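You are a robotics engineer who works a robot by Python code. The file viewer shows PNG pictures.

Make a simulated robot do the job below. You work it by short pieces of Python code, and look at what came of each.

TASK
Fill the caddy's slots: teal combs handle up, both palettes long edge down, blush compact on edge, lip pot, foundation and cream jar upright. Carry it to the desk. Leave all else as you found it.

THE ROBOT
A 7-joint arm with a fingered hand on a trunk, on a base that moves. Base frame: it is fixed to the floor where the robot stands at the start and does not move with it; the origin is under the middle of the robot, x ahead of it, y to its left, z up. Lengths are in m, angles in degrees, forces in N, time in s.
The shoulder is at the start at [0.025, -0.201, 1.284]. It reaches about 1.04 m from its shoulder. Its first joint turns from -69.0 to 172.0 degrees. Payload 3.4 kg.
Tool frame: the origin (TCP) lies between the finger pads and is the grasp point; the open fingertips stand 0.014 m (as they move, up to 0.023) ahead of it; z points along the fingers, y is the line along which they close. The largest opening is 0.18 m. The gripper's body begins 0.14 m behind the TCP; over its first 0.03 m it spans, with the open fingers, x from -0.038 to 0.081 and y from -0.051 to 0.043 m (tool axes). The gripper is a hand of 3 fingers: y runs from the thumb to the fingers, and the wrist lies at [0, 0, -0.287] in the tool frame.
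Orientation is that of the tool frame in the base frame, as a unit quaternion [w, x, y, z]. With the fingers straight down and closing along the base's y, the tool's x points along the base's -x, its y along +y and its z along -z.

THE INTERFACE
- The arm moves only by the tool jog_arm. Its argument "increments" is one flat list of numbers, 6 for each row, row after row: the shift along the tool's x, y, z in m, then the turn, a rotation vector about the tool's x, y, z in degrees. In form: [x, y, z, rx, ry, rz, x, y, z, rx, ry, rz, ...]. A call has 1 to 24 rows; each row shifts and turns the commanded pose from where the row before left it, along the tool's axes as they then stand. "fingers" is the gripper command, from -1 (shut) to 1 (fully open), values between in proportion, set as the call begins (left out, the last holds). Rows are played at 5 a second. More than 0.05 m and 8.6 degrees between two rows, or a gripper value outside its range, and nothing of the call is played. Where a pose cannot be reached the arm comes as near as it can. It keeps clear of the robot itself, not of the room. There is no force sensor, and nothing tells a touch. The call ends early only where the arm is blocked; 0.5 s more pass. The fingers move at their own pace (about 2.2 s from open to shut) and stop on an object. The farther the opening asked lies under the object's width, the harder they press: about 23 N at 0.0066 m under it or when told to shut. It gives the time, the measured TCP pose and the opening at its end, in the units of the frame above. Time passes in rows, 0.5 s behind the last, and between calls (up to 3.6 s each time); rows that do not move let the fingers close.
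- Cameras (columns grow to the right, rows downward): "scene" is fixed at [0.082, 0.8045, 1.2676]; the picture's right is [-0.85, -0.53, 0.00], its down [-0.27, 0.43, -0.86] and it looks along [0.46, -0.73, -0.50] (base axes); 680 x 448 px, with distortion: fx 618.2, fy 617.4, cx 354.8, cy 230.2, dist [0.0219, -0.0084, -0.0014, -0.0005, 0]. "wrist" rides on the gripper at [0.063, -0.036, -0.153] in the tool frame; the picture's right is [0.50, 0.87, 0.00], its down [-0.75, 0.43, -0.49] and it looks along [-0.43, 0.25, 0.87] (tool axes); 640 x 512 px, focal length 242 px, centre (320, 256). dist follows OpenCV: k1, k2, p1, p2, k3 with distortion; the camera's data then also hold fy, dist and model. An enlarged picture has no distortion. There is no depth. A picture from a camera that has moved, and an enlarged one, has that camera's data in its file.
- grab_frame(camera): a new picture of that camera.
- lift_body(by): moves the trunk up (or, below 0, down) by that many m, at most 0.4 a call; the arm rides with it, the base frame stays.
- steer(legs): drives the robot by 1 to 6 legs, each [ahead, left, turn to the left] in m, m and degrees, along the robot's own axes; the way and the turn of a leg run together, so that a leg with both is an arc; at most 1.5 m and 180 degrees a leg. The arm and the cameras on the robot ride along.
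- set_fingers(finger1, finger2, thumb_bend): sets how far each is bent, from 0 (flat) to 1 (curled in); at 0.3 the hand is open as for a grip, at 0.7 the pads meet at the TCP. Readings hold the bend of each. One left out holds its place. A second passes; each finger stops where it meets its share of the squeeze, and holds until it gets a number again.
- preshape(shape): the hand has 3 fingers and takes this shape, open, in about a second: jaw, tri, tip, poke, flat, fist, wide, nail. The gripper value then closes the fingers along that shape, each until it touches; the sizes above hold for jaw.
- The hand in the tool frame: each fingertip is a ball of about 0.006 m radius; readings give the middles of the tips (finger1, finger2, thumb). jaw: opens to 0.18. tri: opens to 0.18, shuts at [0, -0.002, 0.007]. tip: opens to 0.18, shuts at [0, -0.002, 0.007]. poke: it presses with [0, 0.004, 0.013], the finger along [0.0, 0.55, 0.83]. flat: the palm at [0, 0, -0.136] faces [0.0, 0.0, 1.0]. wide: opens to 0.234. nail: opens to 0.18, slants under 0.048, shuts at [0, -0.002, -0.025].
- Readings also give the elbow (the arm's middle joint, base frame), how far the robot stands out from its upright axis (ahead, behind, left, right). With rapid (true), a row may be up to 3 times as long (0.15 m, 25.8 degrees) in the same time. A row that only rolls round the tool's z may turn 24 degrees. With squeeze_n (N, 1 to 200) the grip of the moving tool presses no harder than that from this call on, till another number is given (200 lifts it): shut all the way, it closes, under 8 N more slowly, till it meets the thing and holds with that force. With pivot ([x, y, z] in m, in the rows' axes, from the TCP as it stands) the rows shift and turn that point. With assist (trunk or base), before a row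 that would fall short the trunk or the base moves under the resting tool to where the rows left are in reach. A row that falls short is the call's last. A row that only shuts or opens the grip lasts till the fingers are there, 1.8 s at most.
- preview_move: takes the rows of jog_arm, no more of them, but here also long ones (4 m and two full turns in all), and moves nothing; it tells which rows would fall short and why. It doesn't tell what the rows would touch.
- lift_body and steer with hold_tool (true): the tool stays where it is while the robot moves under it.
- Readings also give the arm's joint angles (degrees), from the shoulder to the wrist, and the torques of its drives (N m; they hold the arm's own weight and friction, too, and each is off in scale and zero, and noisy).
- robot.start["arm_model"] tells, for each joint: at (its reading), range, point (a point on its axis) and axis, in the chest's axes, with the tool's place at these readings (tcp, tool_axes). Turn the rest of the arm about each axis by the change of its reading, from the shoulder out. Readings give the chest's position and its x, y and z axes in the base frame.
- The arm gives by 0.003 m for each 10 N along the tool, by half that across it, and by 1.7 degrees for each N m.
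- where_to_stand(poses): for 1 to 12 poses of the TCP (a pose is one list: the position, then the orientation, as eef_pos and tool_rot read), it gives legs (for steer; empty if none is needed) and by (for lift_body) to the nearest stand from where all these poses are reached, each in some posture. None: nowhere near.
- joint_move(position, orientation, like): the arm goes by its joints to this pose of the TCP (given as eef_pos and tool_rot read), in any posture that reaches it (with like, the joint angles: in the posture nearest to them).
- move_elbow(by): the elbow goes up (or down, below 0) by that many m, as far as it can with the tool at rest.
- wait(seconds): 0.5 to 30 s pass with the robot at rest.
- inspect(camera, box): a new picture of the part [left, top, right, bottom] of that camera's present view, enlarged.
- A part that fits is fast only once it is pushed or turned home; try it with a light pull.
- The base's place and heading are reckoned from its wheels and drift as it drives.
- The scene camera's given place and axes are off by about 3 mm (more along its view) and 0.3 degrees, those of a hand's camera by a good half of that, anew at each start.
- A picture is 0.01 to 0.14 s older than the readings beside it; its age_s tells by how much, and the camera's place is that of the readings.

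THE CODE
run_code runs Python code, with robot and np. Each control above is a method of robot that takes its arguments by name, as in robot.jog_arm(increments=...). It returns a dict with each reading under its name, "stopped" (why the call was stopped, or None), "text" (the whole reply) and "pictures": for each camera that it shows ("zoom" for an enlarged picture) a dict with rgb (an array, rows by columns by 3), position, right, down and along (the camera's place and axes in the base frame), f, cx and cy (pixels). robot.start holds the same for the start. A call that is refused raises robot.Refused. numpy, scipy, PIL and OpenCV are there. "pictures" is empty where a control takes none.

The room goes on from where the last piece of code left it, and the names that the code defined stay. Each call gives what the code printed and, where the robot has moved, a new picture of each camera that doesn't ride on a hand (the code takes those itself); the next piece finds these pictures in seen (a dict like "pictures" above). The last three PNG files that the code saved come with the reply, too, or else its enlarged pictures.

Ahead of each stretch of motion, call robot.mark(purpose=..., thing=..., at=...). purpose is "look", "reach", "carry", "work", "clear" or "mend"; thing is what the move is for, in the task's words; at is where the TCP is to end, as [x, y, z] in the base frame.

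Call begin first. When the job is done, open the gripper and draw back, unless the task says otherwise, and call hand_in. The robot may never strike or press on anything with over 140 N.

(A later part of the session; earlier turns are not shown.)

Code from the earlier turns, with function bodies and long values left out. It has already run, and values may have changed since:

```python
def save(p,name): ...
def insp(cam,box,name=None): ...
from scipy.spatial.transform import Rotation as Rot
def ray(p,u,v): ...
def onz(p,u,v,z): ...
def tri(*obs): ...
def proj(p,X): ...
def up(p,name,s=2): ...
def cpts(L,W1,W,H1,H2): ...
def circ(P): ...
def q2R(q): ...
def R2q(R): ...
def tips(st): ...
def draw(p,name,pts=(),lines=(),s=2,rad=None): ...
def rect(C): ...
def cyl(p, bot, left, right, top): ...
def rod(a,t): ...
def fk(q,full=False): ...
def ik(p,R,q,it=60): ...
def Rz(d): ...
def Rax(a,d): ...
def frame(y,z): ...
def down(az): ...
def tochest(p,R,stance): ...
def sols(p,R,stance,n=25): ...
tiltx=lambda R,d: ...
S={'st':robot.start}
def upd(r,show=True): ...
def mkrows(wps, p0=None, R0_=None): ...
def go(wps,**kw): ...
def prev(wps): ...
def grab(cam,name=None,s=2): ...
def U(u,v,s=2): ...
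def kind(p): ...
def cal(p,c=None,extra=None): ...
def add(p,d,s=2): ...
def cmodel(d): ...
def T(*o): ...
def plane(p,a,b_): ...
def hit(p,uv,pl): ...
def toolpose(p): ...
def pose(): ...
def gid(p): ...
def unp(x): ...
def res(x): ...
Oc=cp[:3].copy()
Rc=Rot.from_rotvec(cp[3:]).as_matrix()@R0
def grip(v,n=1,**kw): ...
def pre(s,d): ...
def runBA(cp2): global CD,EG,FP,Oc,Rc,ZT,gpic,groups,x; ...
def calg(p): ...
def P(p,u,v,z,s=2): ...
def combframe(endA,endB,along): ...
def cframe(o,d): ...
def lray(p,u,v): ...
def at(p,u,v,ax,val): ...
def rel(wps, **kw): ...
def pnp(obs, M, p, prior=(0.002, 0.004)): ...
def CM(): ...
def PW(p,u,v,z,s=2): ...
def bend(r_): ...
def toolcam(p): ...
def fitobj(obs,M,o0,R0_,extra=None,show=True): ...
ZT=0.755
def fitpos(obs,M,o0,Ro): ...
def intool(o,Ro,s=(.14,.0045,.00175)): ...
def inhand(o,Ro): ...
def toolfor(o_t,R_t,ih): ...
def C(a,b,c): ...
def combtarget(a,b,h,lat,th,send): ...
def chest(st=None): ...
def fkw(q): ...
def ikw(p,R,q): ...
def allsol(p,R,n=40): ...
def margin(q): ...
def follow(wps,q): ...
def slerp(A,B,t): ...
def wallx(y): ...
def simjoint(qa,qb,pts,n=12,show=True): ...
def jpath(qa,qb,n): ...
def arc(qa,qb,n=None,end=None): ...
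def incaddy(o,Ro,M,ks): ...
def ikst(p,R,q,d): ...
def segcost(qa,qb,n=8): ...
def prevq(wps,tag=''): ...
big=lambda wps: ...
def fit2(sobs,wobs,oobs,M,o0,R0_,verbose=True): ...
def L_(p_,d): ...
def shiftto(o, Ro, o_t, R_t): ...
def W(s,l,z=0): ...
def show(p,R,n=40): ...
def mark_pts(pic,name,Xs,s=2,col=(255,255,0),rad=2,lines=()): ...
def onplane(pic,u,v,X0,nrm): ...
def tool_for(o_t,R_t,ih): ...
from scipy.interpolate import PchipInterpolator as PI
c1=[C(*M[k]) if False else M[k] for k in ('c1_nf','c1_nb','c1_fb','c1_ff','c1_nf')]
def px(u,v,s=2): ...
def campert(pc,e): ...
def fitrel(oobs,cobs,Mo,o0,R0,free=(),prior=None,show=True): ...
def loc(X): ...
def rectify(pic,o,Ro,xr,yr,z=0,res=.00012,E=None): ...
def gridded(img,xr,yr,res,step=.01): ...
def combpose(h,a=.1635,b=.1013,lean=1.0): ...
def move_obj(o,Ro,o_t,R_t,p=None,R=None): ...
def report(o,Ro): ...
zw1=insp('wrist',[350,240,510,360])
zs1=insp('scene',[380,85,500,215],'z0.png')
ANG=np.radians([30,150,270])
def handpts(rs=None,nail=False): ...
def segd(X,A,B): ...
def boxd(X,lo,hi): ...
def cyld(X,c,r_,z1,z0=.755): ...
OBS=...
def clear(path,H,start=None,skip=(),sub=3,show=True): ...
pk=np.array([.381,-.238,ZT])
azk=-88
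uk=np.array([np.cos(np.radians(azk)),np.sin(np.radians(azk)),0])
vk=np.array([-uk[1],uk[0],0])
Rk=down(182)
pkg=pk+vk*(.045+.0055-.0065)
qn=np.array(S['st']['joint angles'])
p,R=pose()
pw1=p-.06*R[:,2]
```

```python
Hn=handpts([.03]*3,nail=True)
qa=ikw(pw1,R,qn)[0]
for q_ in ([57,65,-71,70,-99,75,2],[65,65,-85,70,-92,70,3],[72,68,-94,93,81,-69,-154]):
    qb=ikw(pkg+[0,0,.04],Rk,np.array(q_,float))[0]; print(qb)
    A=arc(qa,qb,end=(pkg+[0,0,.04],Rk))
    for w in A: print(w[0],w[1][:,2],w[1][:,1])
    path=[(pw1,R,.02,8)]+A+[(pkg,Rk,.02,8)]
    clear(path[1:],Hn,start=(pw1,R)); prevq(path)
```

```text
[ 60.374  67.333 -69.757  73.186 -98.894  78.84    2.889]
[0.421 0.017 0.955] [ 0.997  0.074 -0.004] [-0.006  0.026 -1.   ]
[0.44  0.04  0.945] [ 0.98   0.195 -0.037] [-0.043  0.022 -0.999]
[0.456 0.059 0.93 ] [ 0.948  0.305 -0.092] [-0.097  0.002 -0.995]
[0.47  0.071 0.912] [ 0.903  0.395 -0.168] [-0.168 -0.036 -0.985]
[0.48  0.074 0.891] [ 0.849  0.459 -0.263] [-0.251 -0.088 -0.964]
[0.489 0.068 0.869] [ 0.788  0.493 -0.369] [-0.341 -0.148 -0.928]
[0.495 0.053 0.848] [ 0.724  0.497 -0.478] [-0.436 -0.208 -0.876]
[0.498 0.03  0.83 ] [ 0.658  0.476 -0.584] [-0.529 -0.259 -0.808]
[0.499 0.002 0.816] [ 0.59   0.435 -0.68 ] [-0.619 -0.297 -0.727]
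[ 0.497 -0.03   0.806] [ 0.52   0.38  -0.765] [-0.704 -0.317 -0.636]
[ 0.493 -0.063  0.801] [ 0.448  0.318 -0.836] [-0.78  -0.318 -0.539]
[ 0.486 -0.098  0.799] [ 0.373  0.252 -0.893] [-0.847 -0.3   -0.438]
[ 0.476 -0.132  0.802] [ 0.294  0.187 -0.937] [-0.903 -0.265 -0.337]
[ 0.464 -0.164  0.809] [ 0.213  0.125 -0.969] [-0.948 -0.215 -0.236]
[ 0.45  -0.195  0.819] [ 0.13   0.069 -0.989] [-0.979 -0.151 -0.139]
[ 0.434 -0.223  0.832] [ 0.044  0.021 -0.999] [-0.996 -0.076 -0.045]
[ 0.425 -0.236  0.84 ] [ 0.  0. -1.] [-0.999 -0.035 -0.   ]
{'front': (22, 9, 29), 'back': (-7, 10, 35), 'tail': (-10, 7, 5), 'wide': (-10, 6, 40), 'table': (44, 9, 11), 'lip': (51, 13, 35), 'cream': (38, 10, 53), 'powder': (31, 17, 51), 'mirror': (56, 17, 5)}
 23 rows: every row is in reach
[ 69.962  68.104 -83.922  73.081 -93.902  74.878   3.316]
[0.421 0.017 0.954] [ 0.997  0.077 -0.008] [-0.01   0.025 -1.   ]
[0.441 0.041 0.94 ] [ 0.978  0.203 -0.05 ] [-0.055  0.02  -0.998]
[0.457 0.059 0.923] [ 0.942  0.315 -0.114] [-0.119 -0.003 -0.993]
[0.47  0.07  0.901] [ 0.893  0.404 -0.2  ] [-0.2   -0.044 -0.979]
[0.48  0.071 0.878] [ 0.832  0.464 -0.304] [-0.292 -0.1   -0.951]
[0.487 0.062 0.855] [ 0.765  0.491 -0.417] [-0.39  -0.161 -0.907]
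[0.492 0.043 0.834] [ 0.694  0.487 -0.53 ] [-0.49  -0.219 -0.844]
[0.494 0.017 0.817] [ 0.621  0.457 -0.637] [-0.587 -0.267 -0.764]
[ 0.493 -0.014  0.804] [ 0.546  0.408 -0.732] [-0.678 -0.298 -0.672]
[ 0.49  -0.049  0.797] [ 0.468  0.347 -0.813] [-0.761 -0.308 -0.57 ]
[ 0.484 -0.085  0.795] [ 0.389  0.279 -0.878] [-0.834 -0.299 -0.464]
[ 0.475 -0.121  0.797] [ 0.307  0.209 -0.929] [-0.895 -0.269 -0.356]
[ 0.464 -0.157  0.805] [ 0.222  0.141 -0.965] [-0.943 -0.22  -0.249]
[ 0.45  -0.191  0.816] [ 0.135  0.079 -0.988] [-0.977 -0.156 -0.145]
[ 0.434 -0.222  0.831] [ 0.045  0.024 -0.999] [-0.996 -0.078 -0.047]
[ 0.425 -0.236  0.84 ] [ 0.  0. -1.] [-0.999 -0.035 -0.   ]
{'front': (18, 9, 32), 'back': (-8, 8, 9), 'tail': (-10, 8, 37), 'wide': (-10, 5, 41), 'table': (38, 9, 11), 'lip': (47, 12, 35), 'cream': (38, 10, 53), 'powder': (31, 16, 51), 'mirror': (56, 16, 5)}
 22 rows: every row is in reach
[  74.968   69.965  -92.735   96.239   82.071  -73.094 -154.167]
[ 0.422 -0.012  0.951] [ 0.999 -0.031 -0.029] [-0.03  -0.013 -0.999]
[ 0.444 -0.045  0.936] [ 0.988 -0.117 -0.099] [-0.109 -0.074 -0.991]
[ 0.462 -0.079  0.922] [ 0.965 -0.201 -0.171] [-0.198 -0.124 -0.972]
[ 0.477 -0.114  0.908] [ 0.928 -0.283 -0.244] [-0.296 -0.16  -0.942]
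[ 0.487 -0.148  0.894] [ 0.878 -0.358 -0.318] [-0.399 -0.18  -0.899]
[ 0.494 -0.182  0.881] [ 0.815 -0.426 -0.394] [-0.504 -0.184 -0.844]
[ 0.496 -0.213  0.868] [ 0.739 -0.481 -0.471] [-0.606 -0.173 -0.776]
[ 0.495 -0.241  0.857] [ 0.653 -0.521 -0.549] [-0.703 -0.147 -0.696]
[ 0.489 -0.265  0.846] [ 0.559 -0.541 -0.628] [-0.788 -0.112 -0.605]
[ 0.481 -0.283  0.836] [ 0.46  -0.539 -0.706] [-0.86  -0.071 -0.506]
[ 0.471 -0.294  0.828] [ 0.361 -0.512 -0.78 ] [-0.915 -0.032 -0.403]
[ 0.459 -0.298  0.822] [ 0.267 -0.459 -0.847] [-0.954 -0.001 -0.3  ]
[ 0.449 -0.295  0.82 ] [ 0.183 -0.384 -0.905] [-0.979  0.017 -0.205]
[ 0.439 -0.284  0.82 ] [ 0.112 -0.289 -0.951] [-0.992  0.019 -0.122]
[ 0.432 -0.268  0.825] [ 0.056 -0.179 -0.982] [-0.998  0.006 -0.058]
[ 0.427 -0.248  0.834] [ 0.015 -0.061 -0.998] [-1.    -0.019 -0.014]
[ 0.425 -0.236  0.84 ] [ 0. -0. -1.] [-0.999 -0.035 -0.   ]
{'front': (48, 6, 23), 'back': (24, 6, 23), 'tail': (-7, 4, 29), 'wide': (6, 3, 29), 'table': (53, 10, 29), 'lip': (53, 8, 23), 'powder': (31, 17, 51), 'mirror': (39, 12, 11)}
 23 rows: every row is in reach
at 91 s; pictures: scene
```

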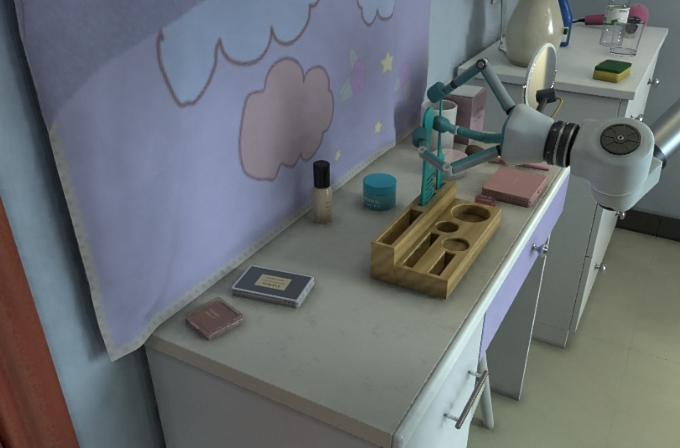

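```python
def smooth(keys,n,ts=None):
    """keys: list of (p,R); pchip through positions and rotation vectors; n rows"""
    P_=np.array([k[0] for k in keys]); R0=keys[0][1]
    V=np.array([Rot.from_matrix(k[1]@R0.T).as_rotvec() for k in keys])
    if ts is None:
        d=[max(np.linalg.norm(P_[i+1]-P_[i])/.05,np.degrees(Rot.from_matrix(keys[i+1][1]@keys[i][1].T).magnitude())/8.6) for i in range(len(keys)-1)]
        ts=np.r_[0,np.cumsum(d)]; ts/=ts[-1]
    fp=PI(ts,P_); fv=PI(ts,V)
    return [(fp(t),Rot.from_rotvec(fv(t)).as_matrix()@R0,.05,8.6) for t in np.linspace(0,1,n+1)[1:]]
def jtrack(path,q,show=True):
    out=[]
    for w in path:
        q2,e=ikw(w[0],w[1],q); out.append(q2)
        if show: print(w[0],np.round(q2),e,'dq',round(np.abs(q2-q).max()))
        q=q2
    return out
hov=pkg+[0,0,.02]
for mid in ([( np.array([.385,-.11,.94]),slerp(R,Rk,.3))],[( np.array([.385,-.11,.94]),Rz(-15)@slerp(R,Rk,.25)),(np.array([.41,-.22,.875]),Rz(-15)@slerp(R,Rk,.7))]):
    A=smooth([(pw1,R)]+mid+[(hov,Rk)],14)
    jtrack(A,qa); clear(A,Hn,start=(pw1,R)); prevq([(pw1,R,.02,8)]+A)
```

```text
[ 0.401 -0.027  0.956] [ 26.  74. -86. 123. -63. -67. -54.] 0 dq 7
[ 0.394 -0.057  0.952] [ 27.  81. -86. 126. -58. -61. -53.] 0 dq 7
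[ 0.388 -0.084  0.947] [ 28.  87. -86. 128. -52. -54. -53.] 0 dq 7
[ 0.385 -0.106  0.941] [ 29.  92. -84. 130. -45. -47. -56.] 0 dq 8
[ 0.385 -0.125  0.935] [ 30.  95. -83. 130. -34. -40. -63.] 0 dq 11
[ 0.386 -0.142  0.927] [ 31.  96. -79. 131. -20. -36. -73.] 0 dq 14
[ 0.387 -0.16   0.918] [ 30.  97. -75. 131.  -2. -34. -87.] 0 dq 18
[ 0.388 -0.176  0.907] [  28.   96.  -68.  131.   18.  -35. -103.] 0 dq 20
[ 0.391 -0.191  0.895] [  28.   94.  -61.  129.   37.  -40. -119.] 0 dq 19
[ 0.395 -0.204  0.882] [  29.   90.  -56.  125.   52.  -48. -131.] 0 dq 15
[ 0.4   -0.216  0.868] [  32.   85.  -54.  119.   62.  -57. -141.] 0 dq 10
[ 0.407 -0.225  0.853] [  35.   79.  -52.  112.   67.  -67. -147.] 0 dq 10
[ 0.415 -0.232  0.837] [  39.   72.  -52.  104.   70.  -76. -153.] 0 dq 9
[ 0.425 -0.236  0.82 ] [  44.   65.  -54.   94.   71.  -84. -158.] 0 dq 10
{'wide': (56, 0, 35), 'powder': (50, 13, 52), 'mirror': (56, 13, 5)}
 17 rows: every row is in reach
[ 0.4   -0.03   0.956] [ 24.  70. -86. 123. -61. -74. -58.] 0 dq 8
[ 0.392 -0.061  0.951] [ 24.  73. -85. 127. -52. -76. -60.] 0 dq 8
[ 0.386 -0.09   0.945] [ 25.  77. -84. 131. -44. -75. -62.] 0 dq 9
[ 0.385 -0.115  0.939] [ 26.  82. -83. 133. -35. -70. -63.] 0 dq 9
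[ 0.387 -0.139  0.93 ] [ 28.  86. -81. 134. -25. -63. -66.] 0 dq 10
[ 0.391 -0.163  0.919] [ 31.  90. -79. 133. -13. -56. -71.] 0 dq 12
[ 0.397 -0.184  0.907] [ 33.  91. -76. 132.   2. -51. -81.] 0 dq 15
[ 0.402 -0.202  0.895] [ 36.  90. -73. 129.  19. -49. -93.] 0 dq 17
[ 0.408 -0.215  0.882] [  39.   88.  -70.  126.   36.  -52. -106.] 0 dq 16
[ 0.412 -0.223  0.87 ] [  42.   85.  -68.  121.   49.  -57. -117.] 0 dq 13
[ 0.415 -0.228  0.858] [  45.   81.  -67.  116.   58.  -62. -127.] 0 dq 10
[ 0.419 -0.232  0.845] [  48.   77.  -66.  109.   66.  -67. -138.] 0 dq 10
[ 0.422 -0.235  0.833] [  50.   72.  -66.  102.   71.  -73. -147.] 0 dq 10
[ 0.425 -0.236  0.82 ] [  53.   67.  -67.   95.   75.  -79. -156.] 0 dq 9
{'wide': (55, 0, 35), 'powder': (50, 13, 52), 'mirror': (56, 13, 5)}
 17 rows: every row is in reach
at 91 s; pictures: scene
```

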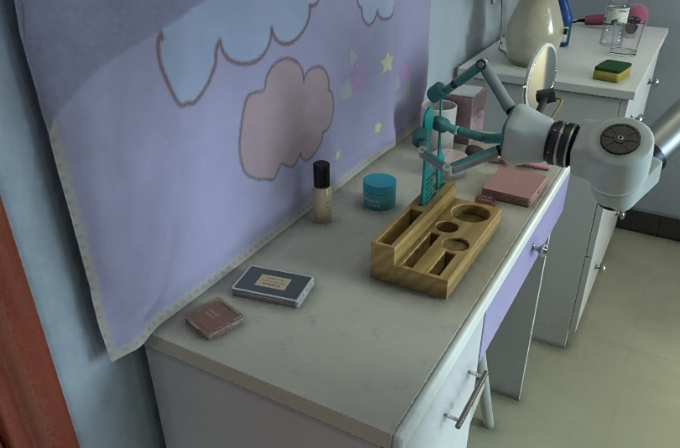

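```python
hov=pkg.copy(); hov[2]=.805
mid=[( np.array([.39,-.11,.94]),Rz(-15)@slerp(R,Rk,.25)),(np.array([.412,-.22,.872]),Rz(-15)@slerp(R,Rk,.7))]
A=smooth([(pw1,R)]+mid+[(hov,Rk)],14)
clear(A,Hn,start=(pw1,R))
robot.mark(purpose='clear',thing='teal wide comb',at=[float(x) for x in pw1])
go([(pw1,R,.025,8)])
robot.mark(purpose='reach',thing='pink palette',at=[float(pkg[0]),float(pkg[1]),.772])
go(A,squeeze_n=20)
upd(robot.set_fingers(finger1=.39,finger2=.39,thumb_bend=.69)); print(S['st']['fingertips'])
pw=grab('wrist','w0.png'); ps=grab('scene','s0.png')
```

```text
{'wide': (55, 0, 35), 'powder': (36, 13, 51), 'mirror': (56, 13, 5)}
t 92.0 stop None pos [0.4113, 0.0047, 0.9586] w 0.0465 bend [0.64, 0.64, 0.48] q [26.4, 66.2, -87.3, 118.3, -68.5, -72.4, -54.7]
  err mm [ 1.698  1.753 -1.164] deg [-0.076  0.073  0.047]
t 95.5 stop None pos [0.4231, -0.2368, 0.8054] w 0.0465 bend [0.64, 0.64, 0.48] q [52.7, 67.5, -68.4, 94.8, 74.5, -77.3, -155.3]
  err mm [-2.08  -1.264  0.832] deg [ 0.019  0.312 -0.185]
t 96.9 stop None pos [0.4231, -0.2372, 0.8054] w 0.0265 bend [0.59, 0.59, 0.58] q [52.7, 67.6, -68.4, 94.8, 74.4, -77.3, -155.3]
[[0.0299, 0.0177, -0.0084], [-0.0294, 0.0169, -0.0088], [0.0, -0.0119, -0.0069]]
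at 97 s; pictures: scene, w0.png, s0.png
```

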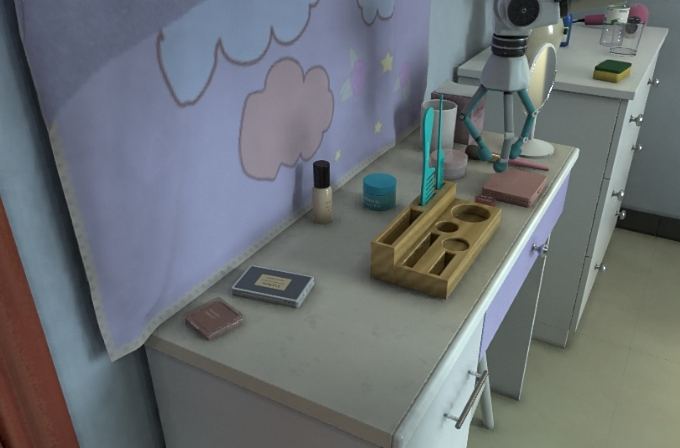

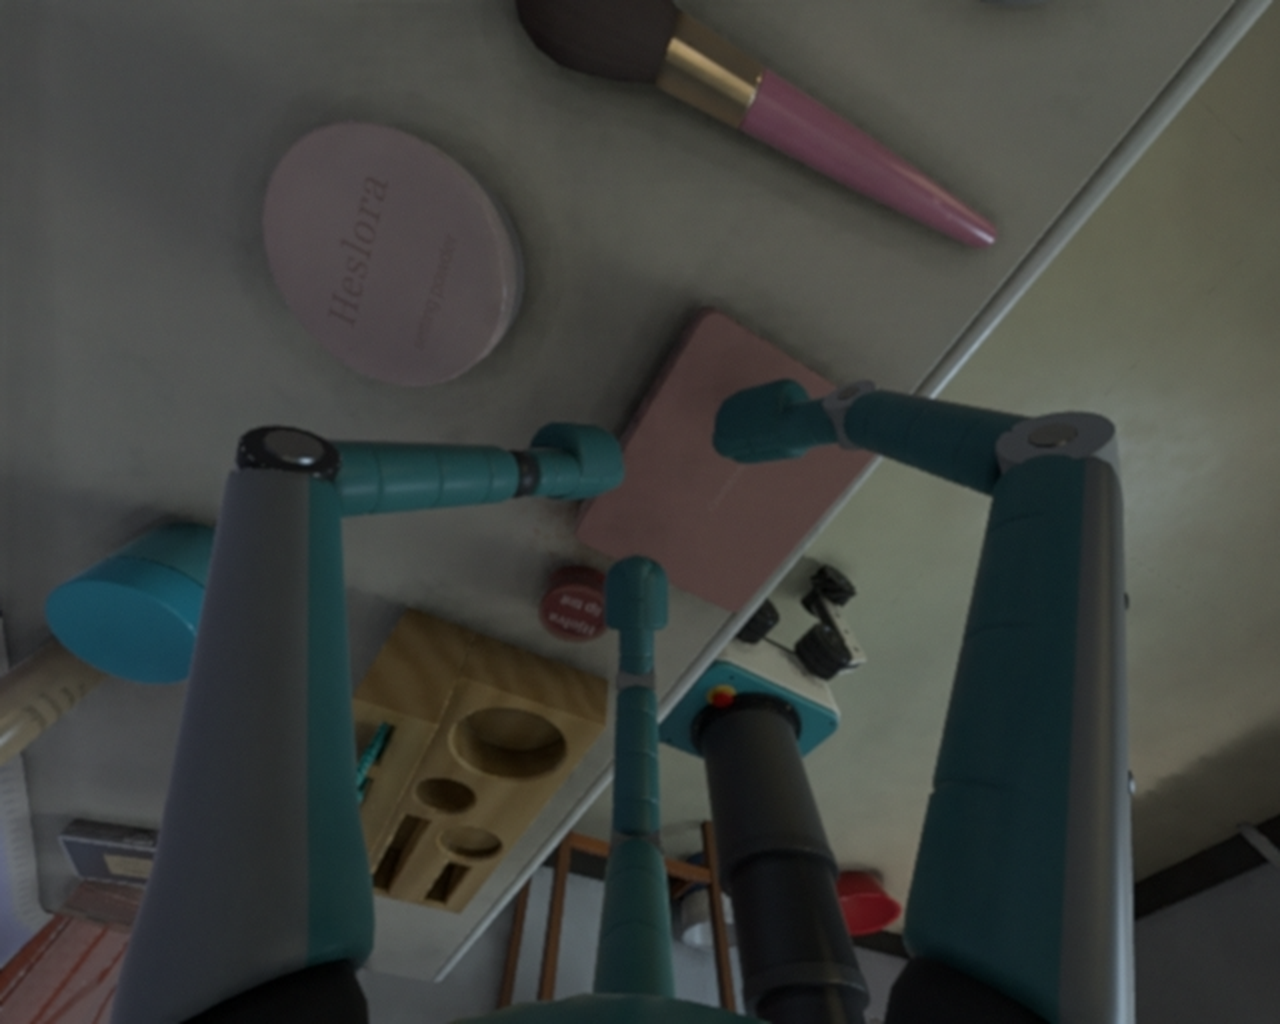

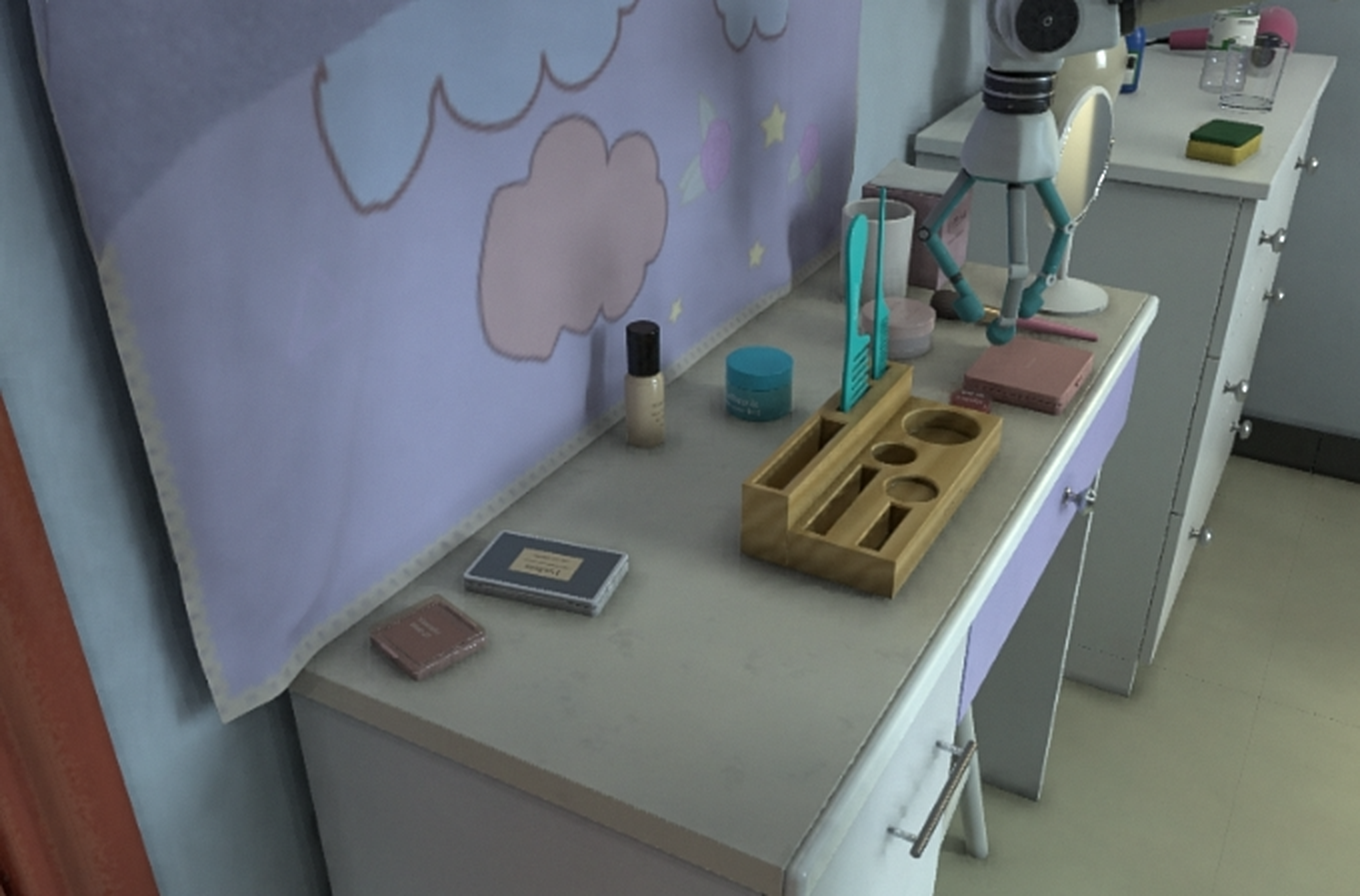

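```python
r=robot.grab_frame(camera='wrist'); print({k:v for k,v in r.items() if k not in('pictures',)})
pw=grab('wrist','w0.png')
zwk=insp('wrist',[270,140,450,320],'z0.png')
```

```text
{'stopped': None, 'text': 'taken', 'taken': ''}
at 97 s; pictures: w0.png, z0.png
```

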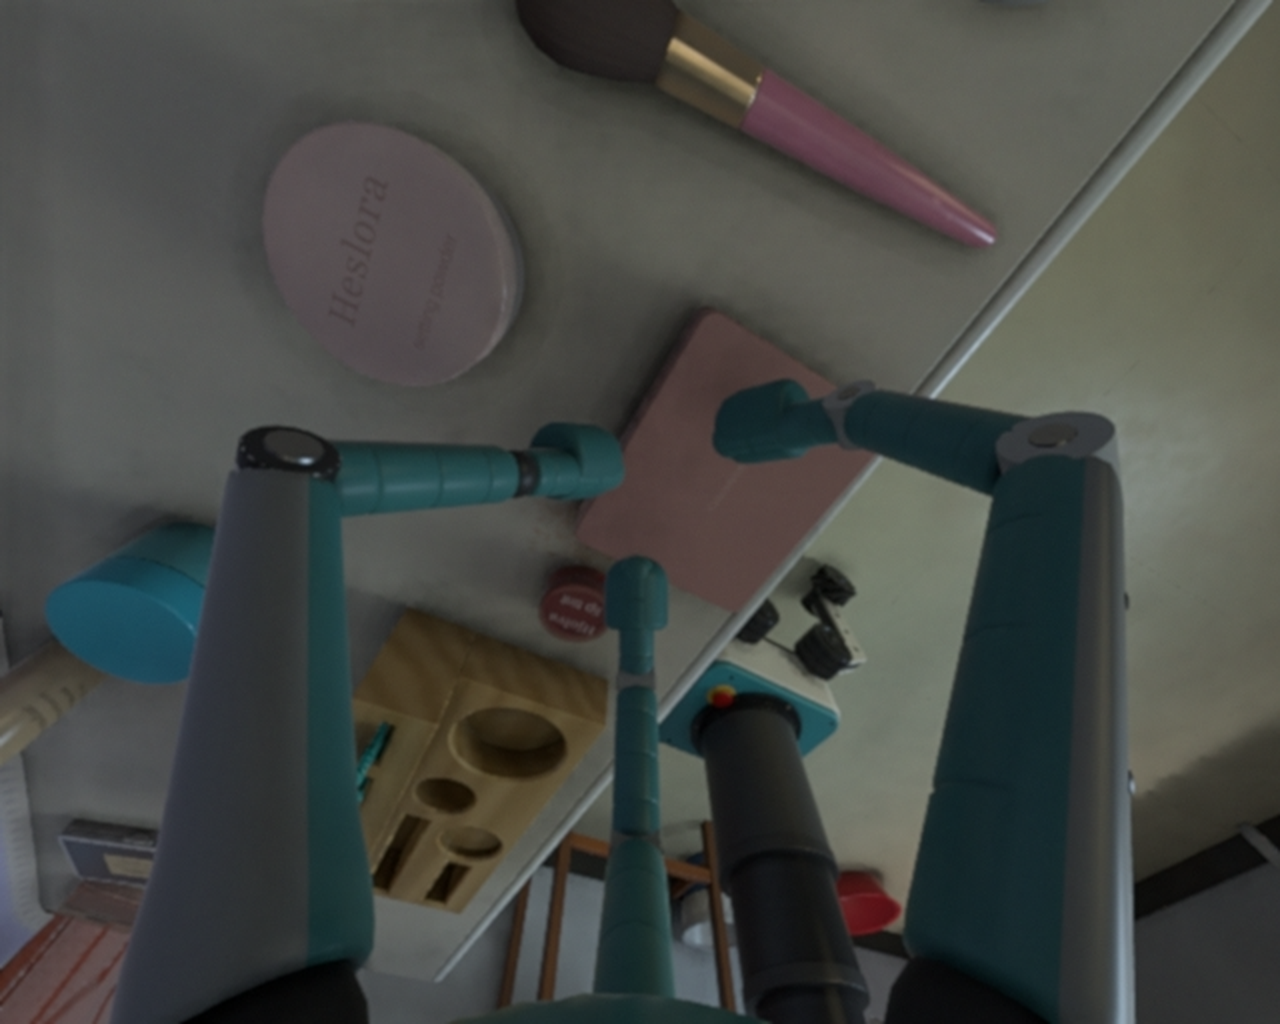

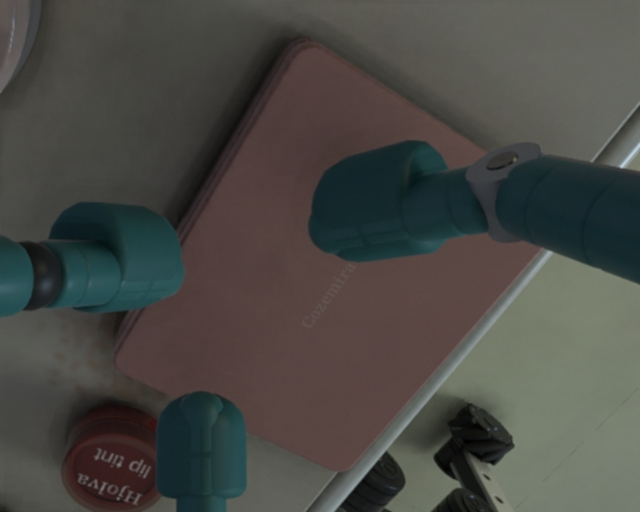

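```python
upd(robot.wait(seconds=1.0)); print(S['st']['fingertips'])
```

```text
t 97.9 stop None pos [0.4238, -0.2372, 0.8058] w 0.0395 bend [0.5, 0.5, 0.69] q [52.7, 67.5, -68.4, 94.7, 74.4, -77.2, -155.4]
[[0.0462, 0.0269, 0.0023], [-0.045, 0.0256, 0.0024], [0.0006, -0.002, 0.0028]]
at 98 s; pictures: scene
```

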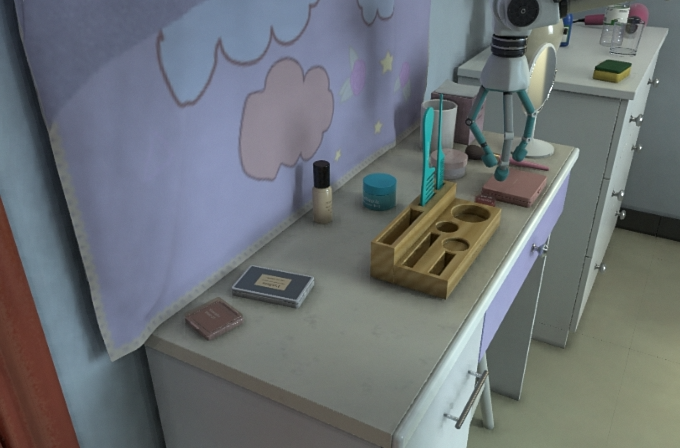

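```python
upd(robot.wait(seconds=1.4)); print(S['st']['fingertips'])
zwk=insp('wrist',[270,140,450,320]); zsk=insp('scene',[465,150,565,216])
def boxpts(c,u,v,L,Wd,z): return [np.array([c[0],c[1],z])+u*sa*L/2+v*sb*Wd/2 for sa,sb in ((1,1),(1,-1),(-1,-1),(-1,1),(1,1))]
top=boxpts(pk,uk,vk,.111,.090,ZT+.0195); bot=boxpts(pk,uk,vk,.111,.090,ZT)
p,R=pose(); land=[p+R@np.array(t) for t in S['st']['fingertips']]
land=[np.array([l[0],l[1],ZT+.01]) for l in land]
mark_pts(zwk,'z0.png',land,lines=[top,bot]); mark_pts(zsk,'z1.png',land,lines=[top,bot])
print([(round((l-pk)@uk*1000,1),round((l-pk)@vk*1000,1)) for l in land])
```

```text
t 99.3 stop None pos [0.4238, -0.2372, 0.8058] w 0.0656 bend [0.39, 0.39, 0.69] q [52.7, 67.5, -68.4, 94.7, 74.4, -77.2, -155.4]
[[0.066, 0.0387, 0.0081], [-0.0659, 0.0386, 0.0072], [-0.0002, -0.0092, 0.0069]]
[(np.float64(67.6), np.float64(3.4)), (np.float64(-64.3), np.float64(3.9)), (np.float64(1.6), np.float64(51.5))]
at 99 s; pictures: scene, z0.png, z1.png
```

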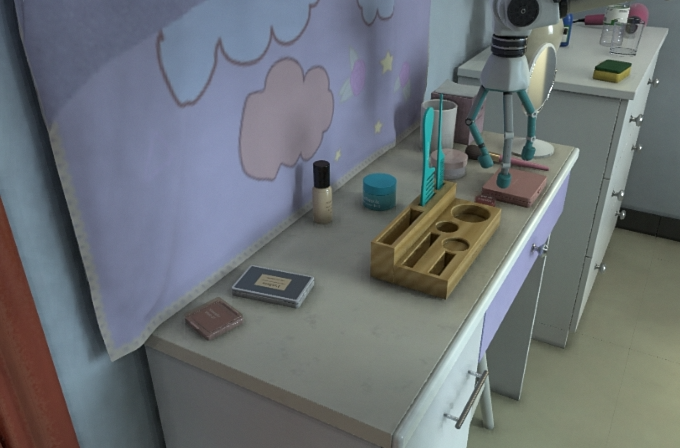

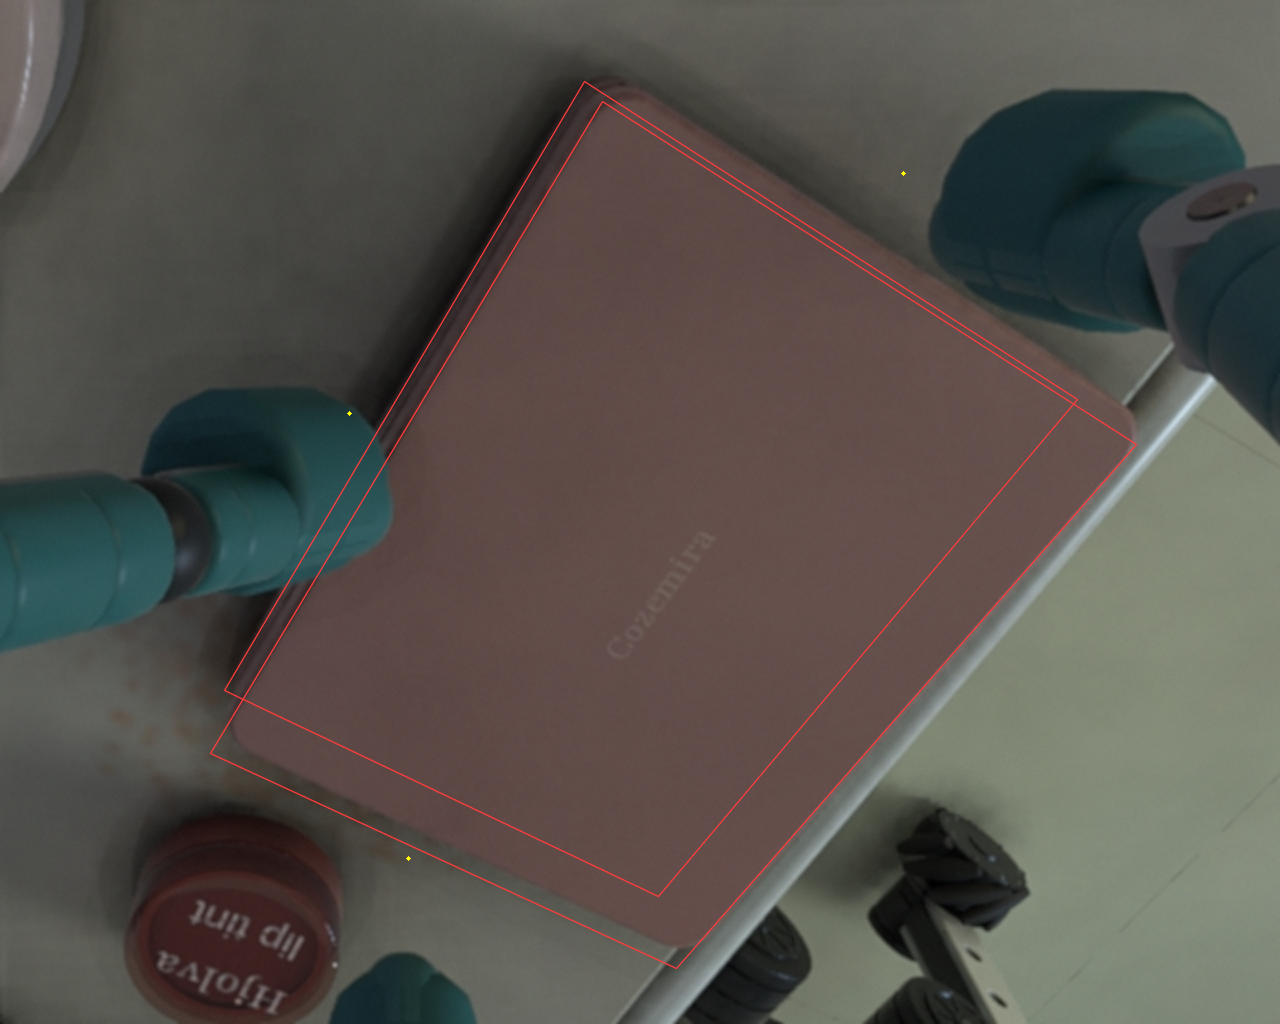

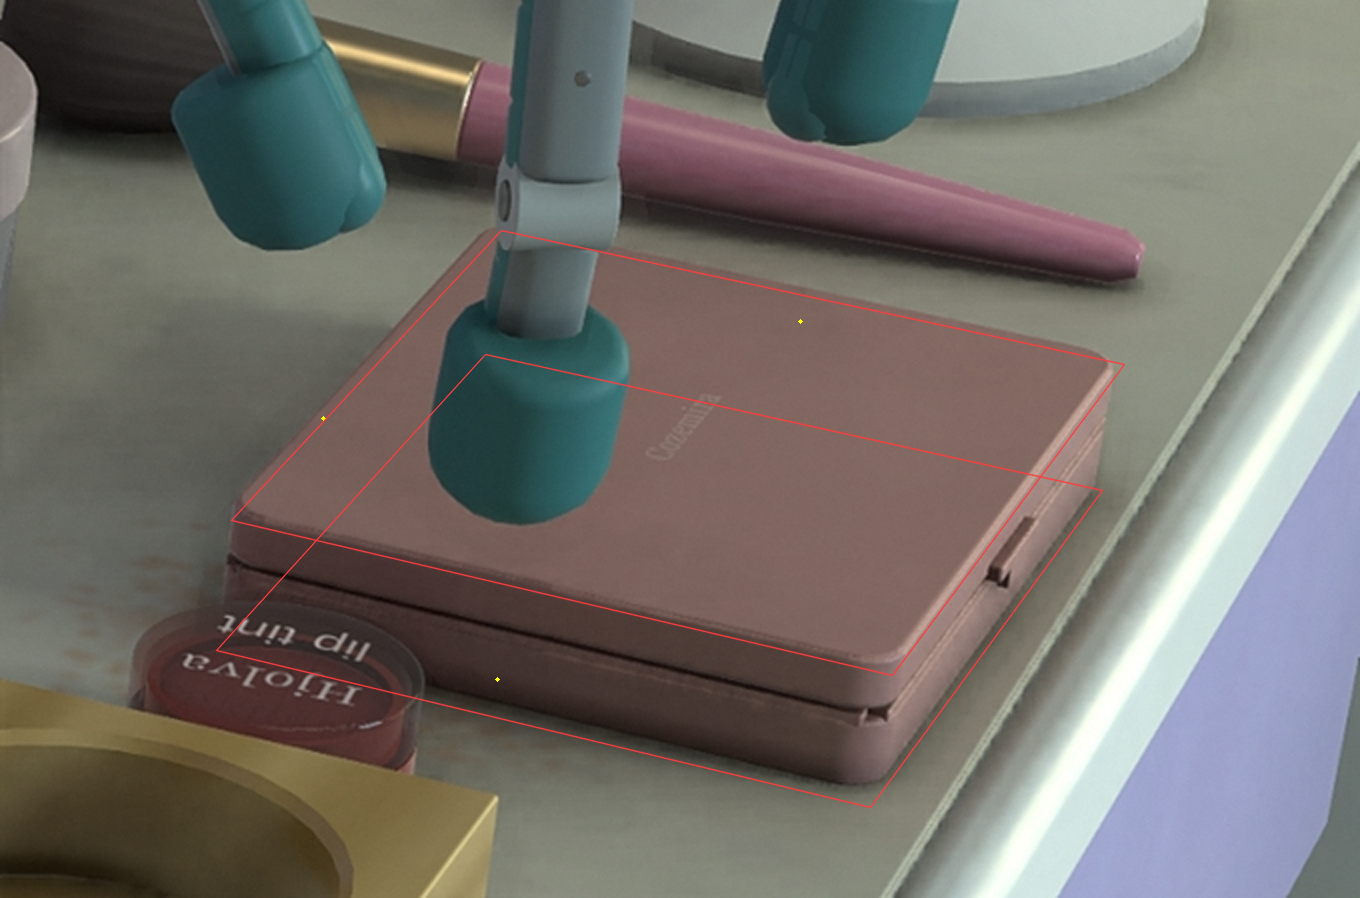

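```python
def Q(pic,u,v,z): return onz(cal(pic),*px(u,v),z)
zt=ZT+.0188
for nm,ptsx in (('far',[(660,95),(900,251),(1110,391)]),('near',[(262,758),(450,845),(655,939)]),('latch',[(1122,462),(900,712),(705,938)]),('hinge',[(588,112),(420,392),(240,700)])):
    print(nm,[tuple(np.round(np.array([(Q(zwk,u,v,zt)-pk)@uk,(Q(zwk,u,v,zt)-pk)@vk])*1000,1).tolist()) for u,v in ptsx])
print('lip',Q(zwk,232,955,ZT+.019))
```

```text
far [(59.6, 39.0), (59.7, 0.8), (59.3, -36.7)]
near [(-52.7, 37.3), (-52.6, 2.5), (-52.4, -38.5)]
latch [(52.5, -45.6), (4.5, -45.3), (-47.9, -45.8)]
hinge [(53.5, 45.7), (11.8, 45.7), (-44.8, 45.1)]
lip [ 0.401 -0.146  0.774]
at 99 s; pictures: none, as the robot has not moved
```

```python
pk=pk+uk*.0035
tg=pk+vk*.0453; tg[2]=.773
t1=tg.copy(); t1[2]=.792
go([(t1,Rk,.008,3),(tg,Rk,.007,3)])
zwk=insp('wrist',[270,120,480,320]); zsk=insp('scene',[465,150,565,216])
top=boxpts(pk,uk,vk,.112,.091,ZT+.0188)
p,R=pose(); land=[p+R@np.array(t) for t in S['st']['fingertips']]
mark_pts(zwk,'z0.png',land,lines=[top]); mark_pts(zsk,'z1.png',land,lines=[top])
print([(round((l-pk)@uk*1000,1),round((l-pk)@vk*1000,1),round(l[2],4)) for l in land])
```

```text
t 100.7 stop None pos [0.4278, -0.2381, 0.7736] w 0.0656 bend [0.39, 0.39, 0.69] q [50.6, 65.6, -69.2, 91.5, 72.7, -73.8, -156.2]
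  err mm [0.148 0.291 0.349] deg [-0.09  -0.233 -0.181]
[(np.float64(65.6), np.float64(6.6), np.float64(0.7652)), (np.float64(-66.3), np.float64(7.1), np.float64(0.7659)), (np.float64(-0.4), np.float64(54.7), np.float64(0.7665))]
at 101 s; pictures: scene, z0.png, z1.png
```

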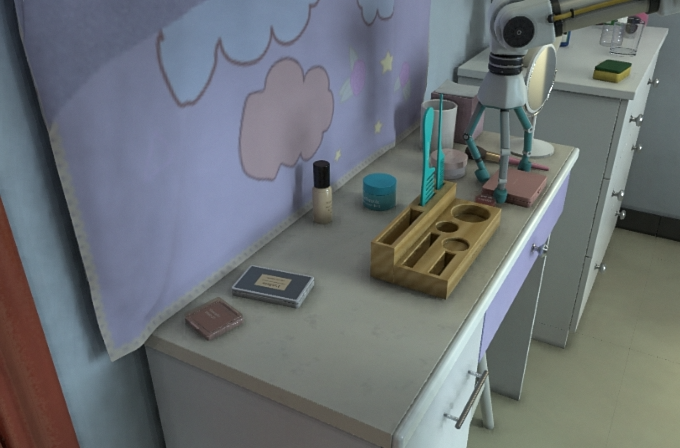

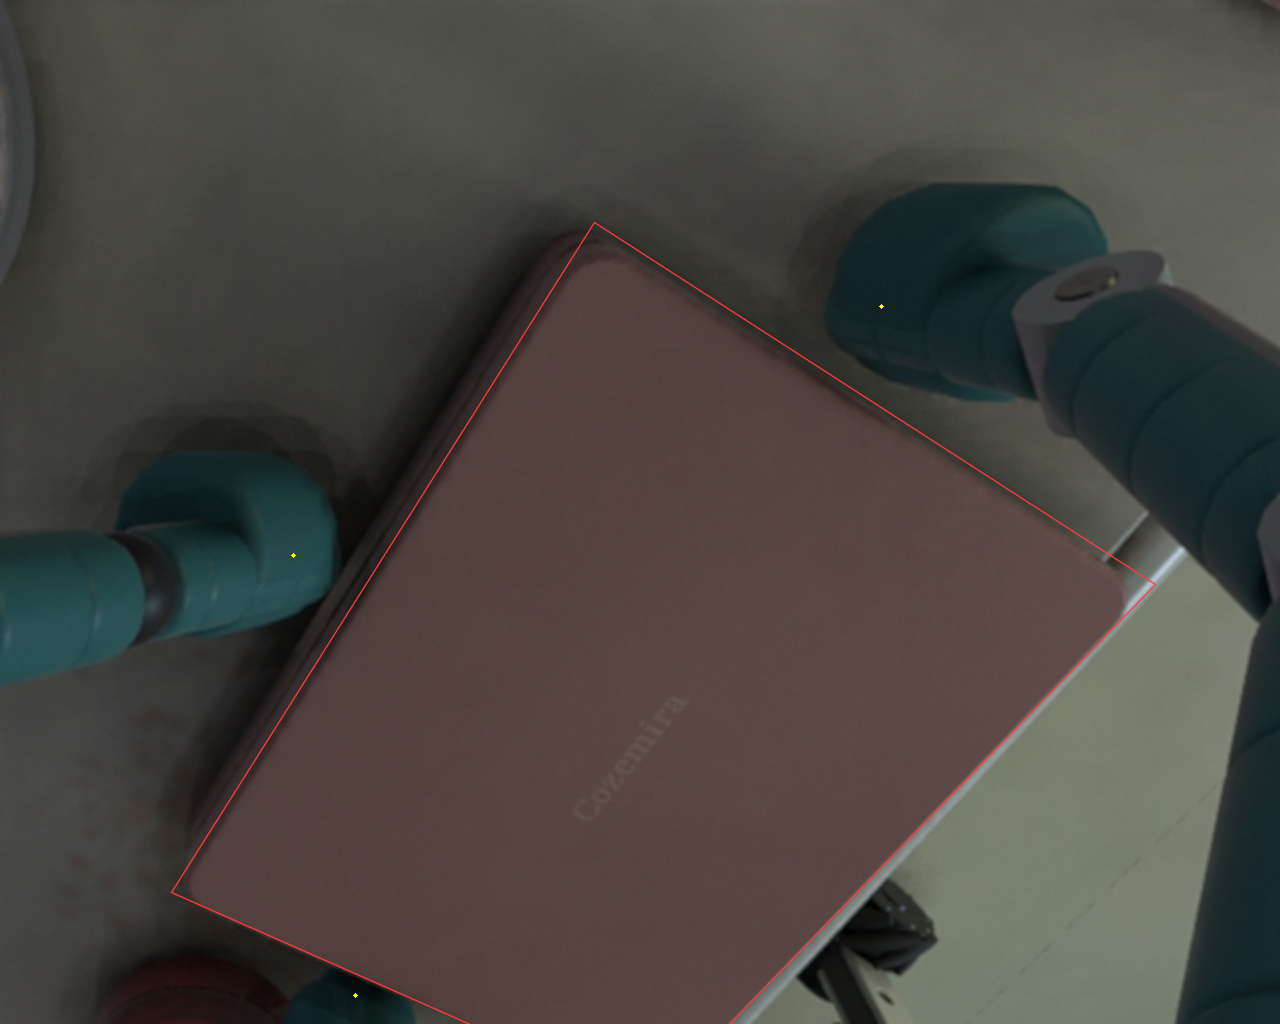

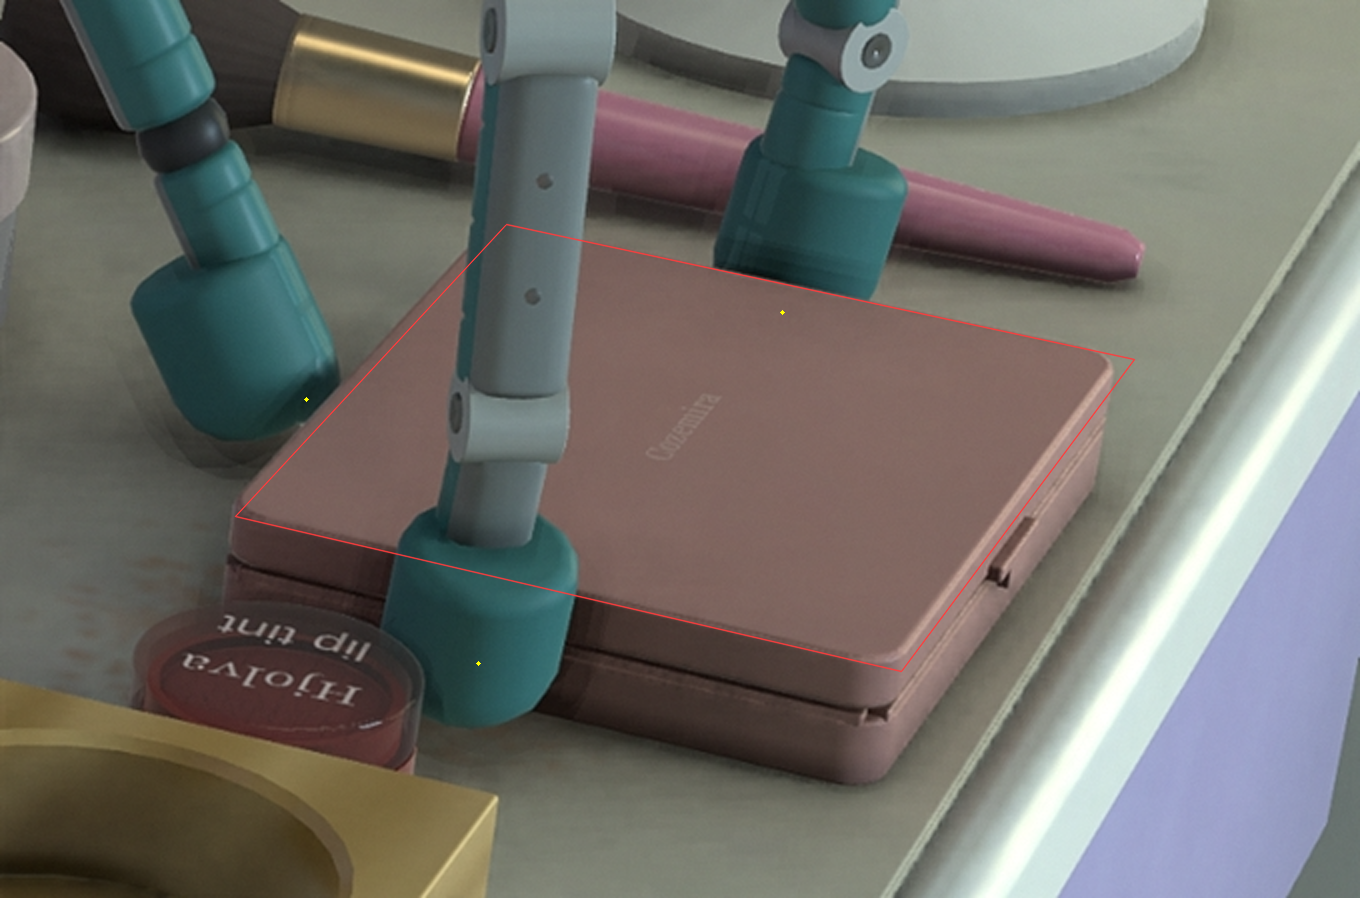

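```python
upd(robot.set_fingers(finger1=.44,finger2=.44,thumb_bend=.72)); print(S['st']['fingertips'])
zwk=insp('wrist',[260,120,480,350]); zsk=insp('scene',[465,150,565,216])
p,R=pose(); land=[p+R@np.array(t) for t in S['st']['fingertips']]
mark_pts(zwk,'z0.png',land,lines=[top]); mark_pts(zsk,'z1.png',land,lines=[top])
print([(round((l-pk)@uk*1000,1),round((l-pk)@vk*1000,1),round(l[2],4)) for l in land])
```

```text
t 101.6 stop None pos [0.4278, -0.2382, 0.7735] w 0.0553 bend [0.42, 0.42, 0.71] q [50.5, 65.6, -69.2, 91.5, 72.7, -73.7, -156.2]
[[0.0597, 0.0342, 0.0072], [-0.0603, 0.0347, 0.0072], [0.0003, -0.0015, 0.0059]]
[(np.float64(59.4), np.float64(11.2), np.float64(0.7659)), (np.float64(-60.6), np.float64(11.1), np.float64(0.7658)), (np.float64(0.1), np.float64(47.1), np.float64(0.7673))]
at 102 s; pictures: scene, z0.png, z1.png
```

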